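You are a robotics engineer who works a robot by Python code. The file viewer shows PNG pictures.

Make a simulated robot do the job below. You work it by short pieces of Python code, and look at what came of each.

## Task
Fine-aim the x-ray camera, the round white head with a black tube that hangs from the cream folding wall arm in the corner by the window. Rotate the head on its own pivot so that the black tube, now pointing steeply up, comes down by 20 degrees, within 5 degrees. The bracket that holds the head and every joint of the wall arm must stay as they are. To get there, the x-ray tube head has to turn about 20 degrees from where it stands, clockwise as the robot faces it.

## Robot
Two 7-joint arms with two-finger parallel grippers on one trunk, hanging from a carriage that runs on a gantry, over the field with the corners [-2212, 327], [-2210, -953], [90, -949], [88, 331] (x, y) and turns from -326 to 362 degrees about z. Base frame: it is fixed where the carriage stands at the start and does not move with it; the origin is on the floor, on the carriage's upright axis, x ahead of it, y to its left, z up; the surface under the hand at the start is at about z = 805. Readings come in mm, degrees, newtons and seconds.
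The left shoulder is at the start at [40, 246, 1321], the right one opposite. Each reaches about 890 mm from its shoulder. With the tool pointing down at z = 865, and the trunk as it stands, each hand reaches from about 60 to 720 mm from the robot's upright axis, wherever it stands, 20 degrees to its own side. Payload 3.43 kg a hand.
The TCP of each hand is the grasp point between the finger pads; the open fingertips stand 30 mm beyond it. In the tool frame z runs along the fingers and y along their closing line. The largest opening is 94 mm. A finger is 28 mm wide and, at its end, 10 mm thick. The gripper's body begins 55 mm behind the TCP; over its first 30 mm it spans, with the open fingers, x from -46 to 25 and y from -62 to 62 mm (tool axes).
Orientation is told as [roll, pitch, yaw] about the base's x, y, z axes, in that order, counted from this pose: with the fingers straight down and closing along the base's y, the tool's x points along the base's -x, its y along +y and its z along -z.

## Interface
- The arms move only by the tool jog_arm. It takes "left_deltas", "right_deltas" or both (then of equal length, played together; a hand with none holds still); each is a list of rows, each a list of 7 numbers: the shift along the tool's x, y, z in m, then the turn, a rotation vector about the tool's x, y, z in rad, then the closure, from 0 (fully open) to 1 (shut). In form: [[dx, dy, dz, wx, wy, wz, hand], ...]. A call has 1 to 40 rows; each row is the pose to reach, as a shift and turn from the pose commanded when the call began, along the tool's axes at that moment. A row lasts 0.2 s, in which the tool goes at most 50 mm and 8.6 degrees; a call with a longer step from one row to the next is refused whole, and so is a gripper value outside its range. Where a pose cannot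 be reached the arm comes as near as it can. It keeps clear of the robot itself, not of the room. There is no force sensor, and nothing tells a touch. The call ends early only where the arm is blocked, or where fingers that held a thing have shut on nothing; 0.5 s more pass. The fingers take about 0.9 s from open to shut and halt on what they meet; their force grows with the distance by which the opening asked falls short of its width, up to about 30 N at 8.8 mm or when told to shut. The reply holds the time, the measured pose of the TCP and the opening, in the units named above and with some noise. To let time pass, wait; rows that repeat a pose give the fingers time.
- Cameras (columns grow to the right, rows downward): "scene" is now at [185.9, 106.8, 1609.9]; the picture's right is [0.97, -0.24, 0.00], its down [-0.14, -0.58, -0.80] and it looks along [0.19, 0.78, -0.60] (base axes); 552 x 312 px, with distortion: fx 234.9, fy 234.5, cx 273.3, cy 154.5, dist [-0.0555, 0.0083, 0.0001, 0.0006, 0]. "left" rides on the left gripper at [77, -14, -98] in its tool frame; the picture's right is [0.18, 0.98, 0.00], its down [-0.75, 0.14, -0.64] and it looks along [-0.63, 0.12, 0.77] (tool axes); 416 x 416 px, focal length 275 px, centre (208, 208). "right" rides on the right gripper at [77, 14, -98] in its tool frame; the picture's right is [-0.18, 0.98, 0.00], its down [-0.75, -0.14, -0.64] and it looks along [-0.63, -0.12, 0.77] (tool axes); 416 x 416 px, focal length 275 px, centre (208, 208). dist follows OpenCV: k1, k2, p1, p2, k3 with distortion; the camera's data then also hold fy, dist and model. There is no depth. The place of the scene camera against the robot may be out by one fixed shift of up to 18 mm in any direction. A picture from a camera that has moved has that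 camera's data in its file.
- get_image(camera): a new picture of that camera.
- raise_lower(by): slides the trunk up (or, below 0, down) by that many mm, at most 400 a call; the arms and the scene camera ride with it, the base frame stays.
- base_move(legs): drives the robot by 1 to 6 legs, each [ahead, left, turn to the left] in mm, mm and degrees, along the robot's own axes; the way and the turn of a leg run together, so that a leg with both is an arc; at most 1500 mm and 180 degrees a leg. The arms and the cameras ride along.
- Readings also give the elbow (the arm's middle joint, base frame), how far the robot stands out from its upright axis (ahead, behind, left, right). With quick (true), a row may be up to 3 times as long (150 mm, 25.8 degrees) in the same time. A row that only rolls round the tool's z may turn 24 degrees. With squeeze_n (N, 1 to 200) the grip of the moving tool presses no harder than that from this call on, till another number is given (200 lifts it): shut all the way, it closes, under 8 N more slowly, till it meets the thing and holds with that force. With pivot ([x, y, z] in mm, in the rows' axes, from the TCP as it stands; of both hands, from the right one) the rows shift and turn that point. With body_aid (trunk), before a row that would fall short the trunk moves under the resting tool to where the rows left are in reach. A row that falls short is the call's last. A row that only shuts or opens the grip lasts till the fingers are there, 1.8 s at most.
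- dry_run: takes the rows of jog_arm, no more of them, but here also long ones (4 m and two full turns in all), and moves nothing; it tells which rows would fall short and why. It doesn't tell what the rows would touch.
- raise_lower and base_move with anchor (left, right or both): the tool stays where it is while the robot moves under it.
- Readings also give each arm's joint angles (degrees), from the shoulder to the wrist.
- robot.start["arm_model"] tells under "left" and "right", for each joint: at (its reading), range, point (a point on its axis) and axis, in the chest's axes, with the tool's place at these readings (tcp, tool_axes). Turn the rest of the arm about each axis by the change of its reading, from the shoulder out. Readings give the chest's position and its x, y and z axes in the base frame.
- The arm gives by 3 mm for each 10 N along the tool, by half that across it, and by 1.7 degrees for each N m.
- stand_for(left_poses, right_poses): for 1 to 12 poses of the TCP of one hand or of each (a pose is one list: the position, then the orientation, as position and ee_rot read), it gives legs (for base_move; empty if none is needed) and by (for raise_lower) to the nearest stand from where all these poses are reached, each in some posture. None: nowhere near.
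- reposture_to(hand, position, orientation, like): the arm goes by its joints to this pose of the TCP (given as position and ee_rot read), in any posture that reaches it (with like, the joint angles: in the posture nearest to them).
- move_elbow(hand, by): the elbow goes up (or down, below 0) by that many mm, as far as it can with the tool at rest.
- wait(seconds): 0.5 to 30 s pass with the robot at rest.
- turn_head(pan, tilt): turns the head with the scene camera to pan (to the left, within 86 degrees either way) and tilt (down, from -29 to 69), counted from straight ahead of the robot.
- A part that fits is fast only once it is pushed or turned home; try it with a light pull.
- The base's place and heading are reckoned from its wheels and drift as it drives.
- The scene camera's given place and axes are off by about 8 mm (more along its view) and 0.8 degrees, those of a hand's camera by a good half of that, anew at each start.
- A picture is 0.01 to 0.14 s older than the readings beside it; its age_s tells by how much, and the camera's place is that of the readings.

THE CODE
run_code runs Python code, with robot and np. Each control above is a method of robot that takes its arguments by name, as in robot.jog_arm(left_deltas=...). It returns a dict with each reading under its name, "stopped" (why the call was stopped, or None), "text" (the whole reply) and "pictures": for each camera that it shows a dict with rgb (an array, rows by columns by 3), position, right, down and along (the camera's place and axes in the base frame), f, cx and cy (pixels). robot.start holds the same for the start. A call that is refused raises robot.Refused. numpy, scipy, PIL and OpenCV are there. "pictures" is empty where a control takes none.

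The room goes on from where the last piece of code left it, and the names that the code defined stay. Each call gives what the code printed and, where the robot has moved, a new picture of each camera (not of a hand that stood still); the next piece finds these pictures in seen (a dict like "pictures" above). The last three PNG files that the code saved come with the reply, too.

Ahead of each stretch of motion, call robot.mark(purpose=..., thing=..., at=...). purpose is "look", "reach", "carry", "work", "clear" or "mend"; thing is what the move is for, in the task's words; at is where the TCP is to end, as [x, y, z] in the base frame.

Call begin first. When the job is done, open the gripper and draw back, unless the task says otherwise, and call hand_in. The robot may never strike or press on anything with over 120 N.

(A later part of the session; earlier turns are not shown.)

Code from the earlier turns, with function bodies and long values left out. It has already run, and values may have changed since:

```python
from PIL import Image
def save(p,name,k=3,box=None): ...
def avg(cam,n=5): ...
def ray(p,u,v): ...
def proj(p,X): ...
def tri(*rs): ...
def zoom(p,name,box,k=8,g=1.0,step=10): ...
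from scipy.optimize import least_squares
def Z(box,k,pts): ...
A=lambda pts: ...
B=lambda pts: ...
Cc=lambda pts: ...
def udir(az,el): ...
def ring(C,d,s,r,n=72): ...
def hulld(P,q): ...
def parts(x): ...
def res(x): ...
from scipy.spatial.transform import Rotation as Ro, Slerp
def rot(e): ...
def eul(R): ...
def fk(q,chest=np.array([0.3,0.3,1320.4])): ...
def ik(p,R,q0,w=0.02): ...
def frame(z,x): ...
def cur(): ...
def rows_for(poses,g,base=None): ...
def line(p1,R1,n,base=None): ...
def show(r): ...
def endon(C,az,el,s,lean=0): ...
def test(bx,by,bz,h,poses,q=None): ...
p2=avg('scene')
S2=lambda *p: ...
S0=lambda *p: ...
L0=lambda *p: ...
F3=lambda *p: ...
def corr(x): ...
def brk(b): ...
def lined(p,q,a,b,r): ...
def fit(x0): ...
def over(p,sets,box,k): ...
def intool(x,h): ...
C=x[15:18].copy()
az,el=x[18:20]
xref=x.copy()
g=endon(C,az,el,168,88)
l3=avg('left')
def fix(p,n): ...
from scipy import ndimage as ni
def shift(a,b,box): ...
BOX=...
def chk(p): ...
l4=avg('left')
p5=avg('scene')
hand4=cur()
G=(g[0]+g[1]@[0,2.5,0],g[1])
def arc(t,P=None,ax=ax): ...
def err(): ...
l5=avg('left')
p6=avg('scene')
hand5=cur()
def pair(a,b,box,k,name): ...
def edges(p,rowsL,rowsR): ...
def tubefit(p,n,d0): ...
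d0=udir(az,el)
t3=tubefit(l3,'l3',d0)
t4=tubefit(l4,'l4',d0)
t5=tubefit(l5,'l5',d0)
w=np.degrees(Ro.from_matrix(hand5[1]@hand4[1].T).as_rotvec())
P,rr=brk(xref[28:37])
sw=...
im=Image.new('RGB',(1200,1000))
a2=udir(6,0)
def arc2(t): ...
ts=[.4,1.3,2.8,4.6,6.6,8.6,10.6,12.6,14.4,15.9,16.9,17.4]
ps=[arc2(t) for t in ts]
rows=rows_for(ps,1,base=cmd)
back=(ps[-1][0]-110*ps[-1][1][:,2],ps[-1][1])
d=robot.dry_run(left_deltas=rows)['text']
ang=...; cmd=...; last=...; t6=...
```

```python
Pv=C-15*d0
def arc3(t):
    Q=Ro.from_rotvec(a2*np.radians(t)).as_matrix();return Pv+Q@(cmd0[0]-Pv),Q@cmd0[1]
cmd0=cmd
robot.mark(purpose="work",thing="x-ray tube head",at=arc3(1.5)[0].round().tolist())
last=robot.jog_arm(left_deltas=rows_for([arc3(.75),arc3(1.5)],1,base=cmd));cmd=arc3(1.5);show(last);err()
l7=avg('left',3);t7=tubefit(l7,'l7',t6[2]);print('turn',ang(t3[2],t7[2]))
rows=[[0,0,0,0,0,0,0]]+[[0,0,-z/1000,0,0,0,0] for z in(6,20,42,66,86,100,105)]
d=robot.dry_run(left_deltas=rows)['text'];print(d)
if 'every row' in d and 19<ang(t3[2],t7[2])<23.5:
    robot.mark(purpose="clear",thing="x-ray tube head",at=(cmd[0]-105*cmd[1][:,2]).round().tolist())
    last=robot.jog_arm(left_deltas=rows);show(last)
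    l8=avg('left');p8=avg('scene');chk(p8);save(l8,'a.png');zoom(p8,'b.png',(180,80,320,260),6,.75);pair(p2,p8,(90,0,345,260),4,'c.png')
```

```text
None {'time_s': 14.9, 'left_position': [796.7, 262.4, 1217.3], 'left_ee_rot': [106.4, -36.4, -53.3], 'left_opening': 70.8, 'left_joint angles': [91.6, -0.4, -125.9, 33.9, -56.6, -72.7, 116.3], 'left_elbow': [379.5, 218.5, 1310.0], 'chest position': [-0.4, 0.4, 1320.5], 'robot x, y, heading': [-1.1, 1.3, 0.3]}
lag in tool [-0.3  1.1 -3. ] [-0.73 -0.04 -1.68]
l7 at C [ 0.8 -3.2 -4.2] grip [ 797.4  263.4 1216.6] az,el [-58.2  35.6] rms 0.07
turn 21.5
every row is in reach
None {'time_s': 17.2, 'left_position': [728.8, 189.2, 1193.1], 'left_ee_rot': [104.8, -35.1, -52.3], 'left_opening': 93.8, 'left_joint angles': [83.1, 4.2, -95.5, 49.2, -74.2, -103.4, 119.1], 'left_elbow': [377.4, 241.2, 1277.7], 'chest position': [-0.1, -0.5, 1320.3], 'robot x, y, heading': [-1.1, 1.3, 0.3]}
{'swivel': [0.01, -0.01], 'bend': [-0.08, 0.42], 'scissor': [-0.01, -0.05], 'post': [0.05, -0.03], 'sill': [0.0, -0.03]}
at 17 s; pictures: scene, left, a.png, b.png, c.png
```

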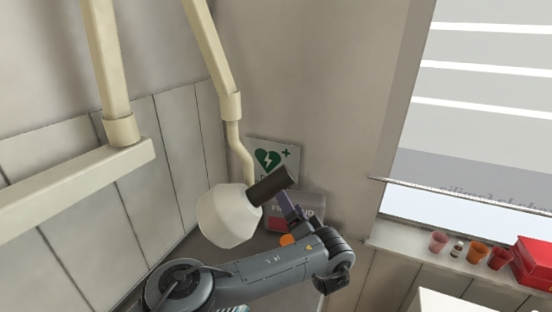

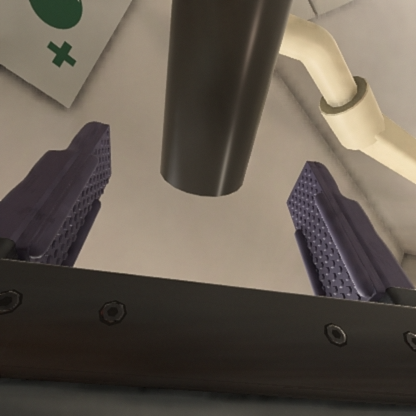

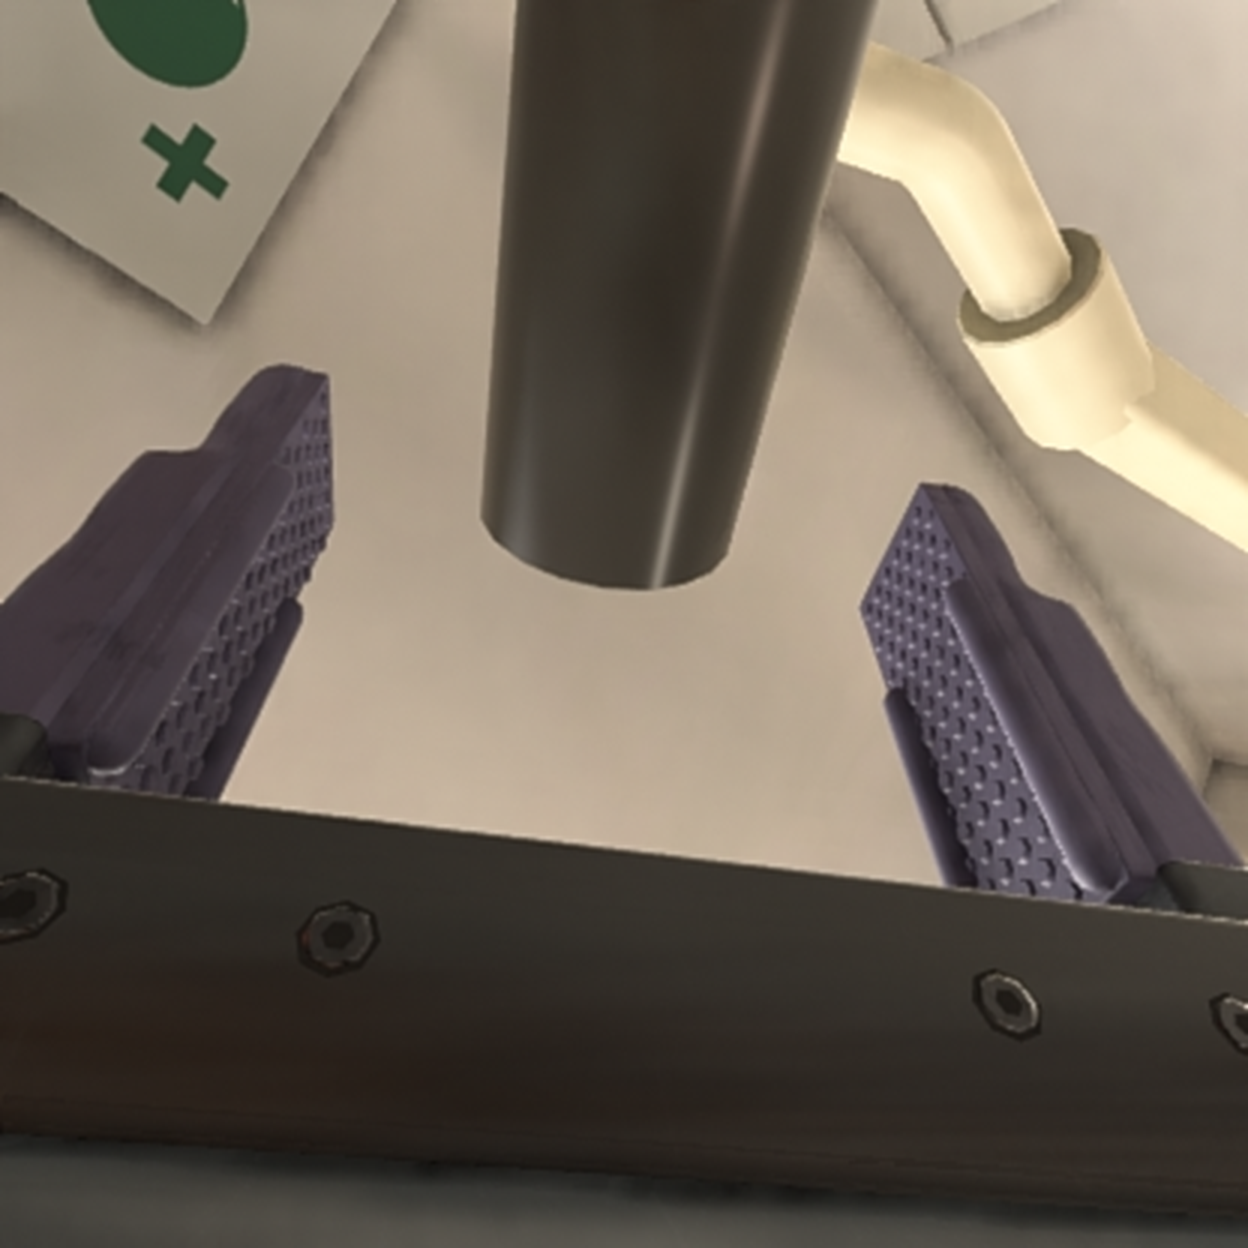

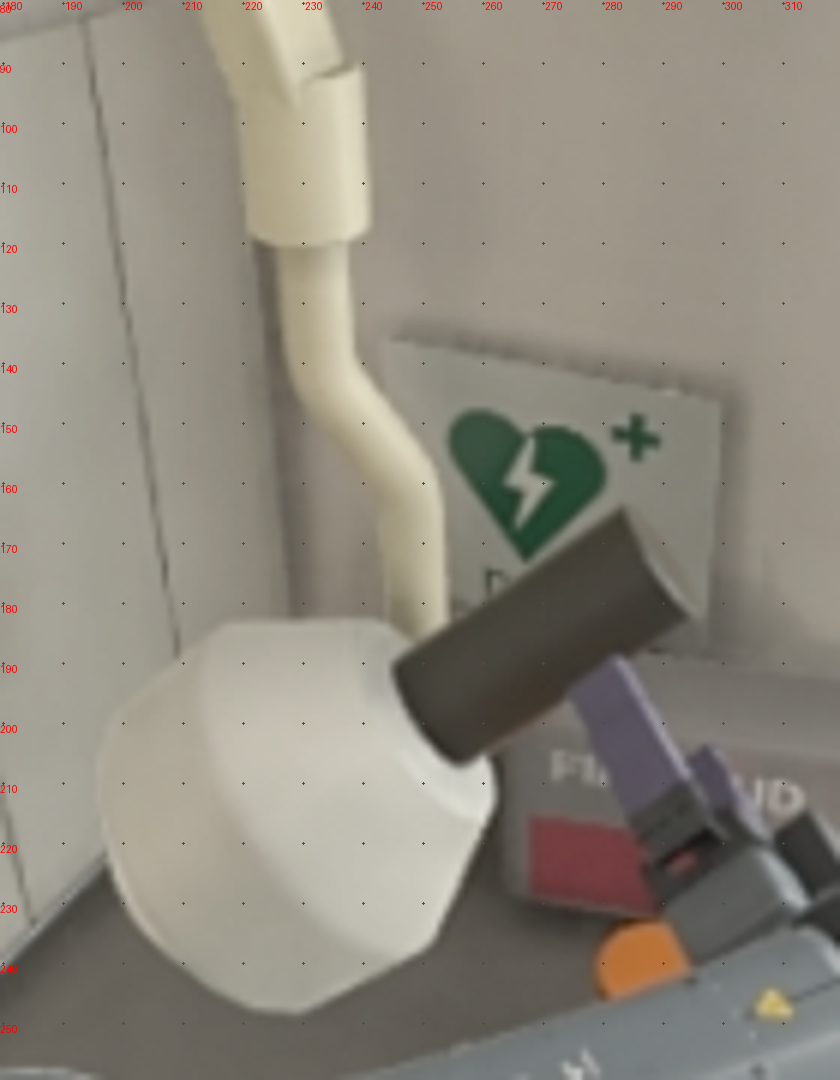

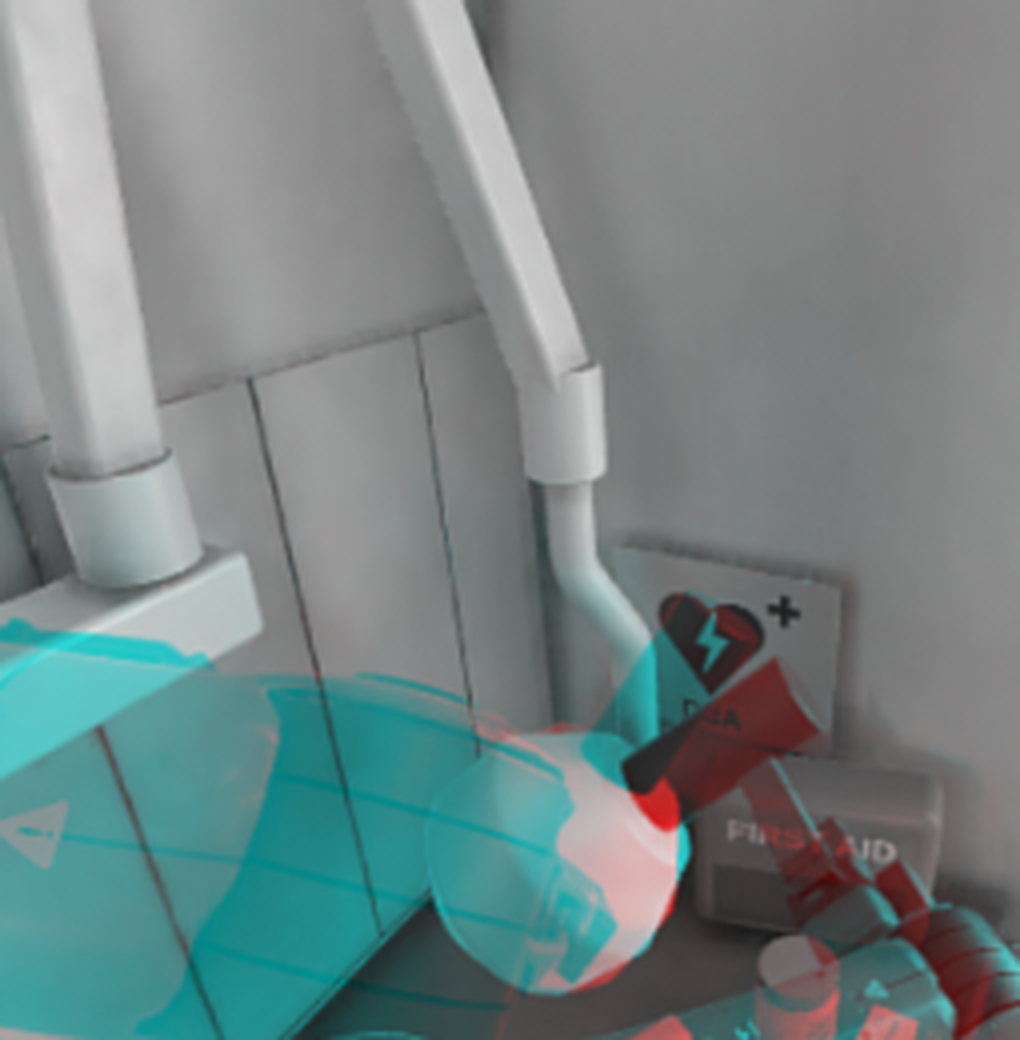

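```python
cl=fix(l8,'l8');cs=fix(p8,'s8');S8=lambda *p:Z((180,80),6,p)
ob=[(cl,'tube',F3((515,10),(502,220),(482,505),(876,10),(808,250),(730,545),(520,561),(580,584),(640,590),(700,576))),
(cs,'tube',S8((395,663),(500,593),(622,508),(470,760),(560,700),(688,619))),
(cs,'head',S8((230,620),(375,618),(140,682),(97,780),(125,915),(200,990),(290,1014),(430,950),(495,815)))]
def e(t):
    pr=parts(np.r_[t,xref[20:28]]);return np.concatenate([hulld(proj(c_,pr[k]),q) for c_,k,q in ob])
f=least_squares(e,np.r_[C,-58,36],loss='soft_l1');print(f.x.round(1),np.sqrt(np.mean(f.fun**2)).round(2),'turn',ang(d0,udir(*f.x[3:])),'slope drop',round(el-f.x[4],1))
P,rr=brk(xref[28:37])
print('bracket px',lined(cl,F3((850,163),(895,179),(880,44),(935,64)),P[2],P[3],rr[2]).round(1),lined(cl,F3((930,222),(970,290),(1020,155),(1058,238)),P[1],P[2],rr[1]).round(1),lined(cs,S8((384,570),(387,610),(444,530),(448,610)),P[3],P[4],rr[3]).round(1))
last=robot.wait(seconds=2);l9=avg('left');print('creep px',shift(l8,l9,(150,140,260,205)))
```

```text
[ 725.4  378.7 1118.1  -58.2   35.6] 0.75 turn 21.8 slope drop 18.0
bracket px [-1.6 -1.5  1.4  1.8] [-0.5 -0.3  0.9  0.5] [0.1 0.  0.3 0.4]
creep px [-0.58 -0.72]
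at 19 s; pictures: scene
```

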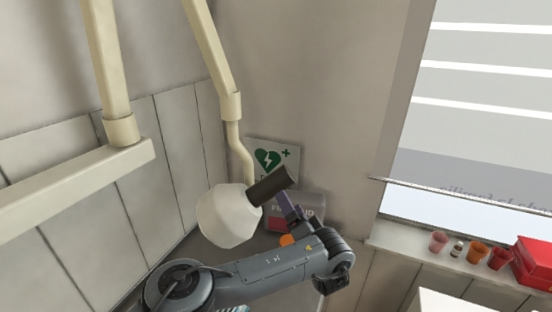

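```python
p9=avg('scene');print('hand cam: cross',shift(l8,l9,(40,35,85,75)),'swivel',shift(l8,l9,(315,70,390,155)));print('scene: tube',shift(p8,p9,(268,162,300,186)),'sill',shift(p8,p9,BOX['sill']),'swivel',shift(p8,p9,BOX['swivel']));show(last)
```

```text
hand cam: cross [-0.45 -0.36] swivel [-0.63 -0.56]
scene: tube [-0.04  0.04] sill [-0.03  0.02] swivel [-0.02  0.05]
None {'time_s': 19.2, 'left_position': [728.3, 189.0, 1192.7], 'left_ee_rot': [105.0, -35.1, -52.4], 'left_opening': 93.8, 'left_joint angles': [82.9, 4.3, -95.2, 49.4, -74.4, -103.9, 119.2], 'left_elbow': [376.2, 239.7, 1276.7], 'chest position': [-0.1, -0.5, 1320.3], 'robot x, y, heading': [-1.1, 1.3, 0.3]}
at 19 s; pictures: none, as the robot has not moved
```

Request:
hand_in()

```text
Handed in.
```

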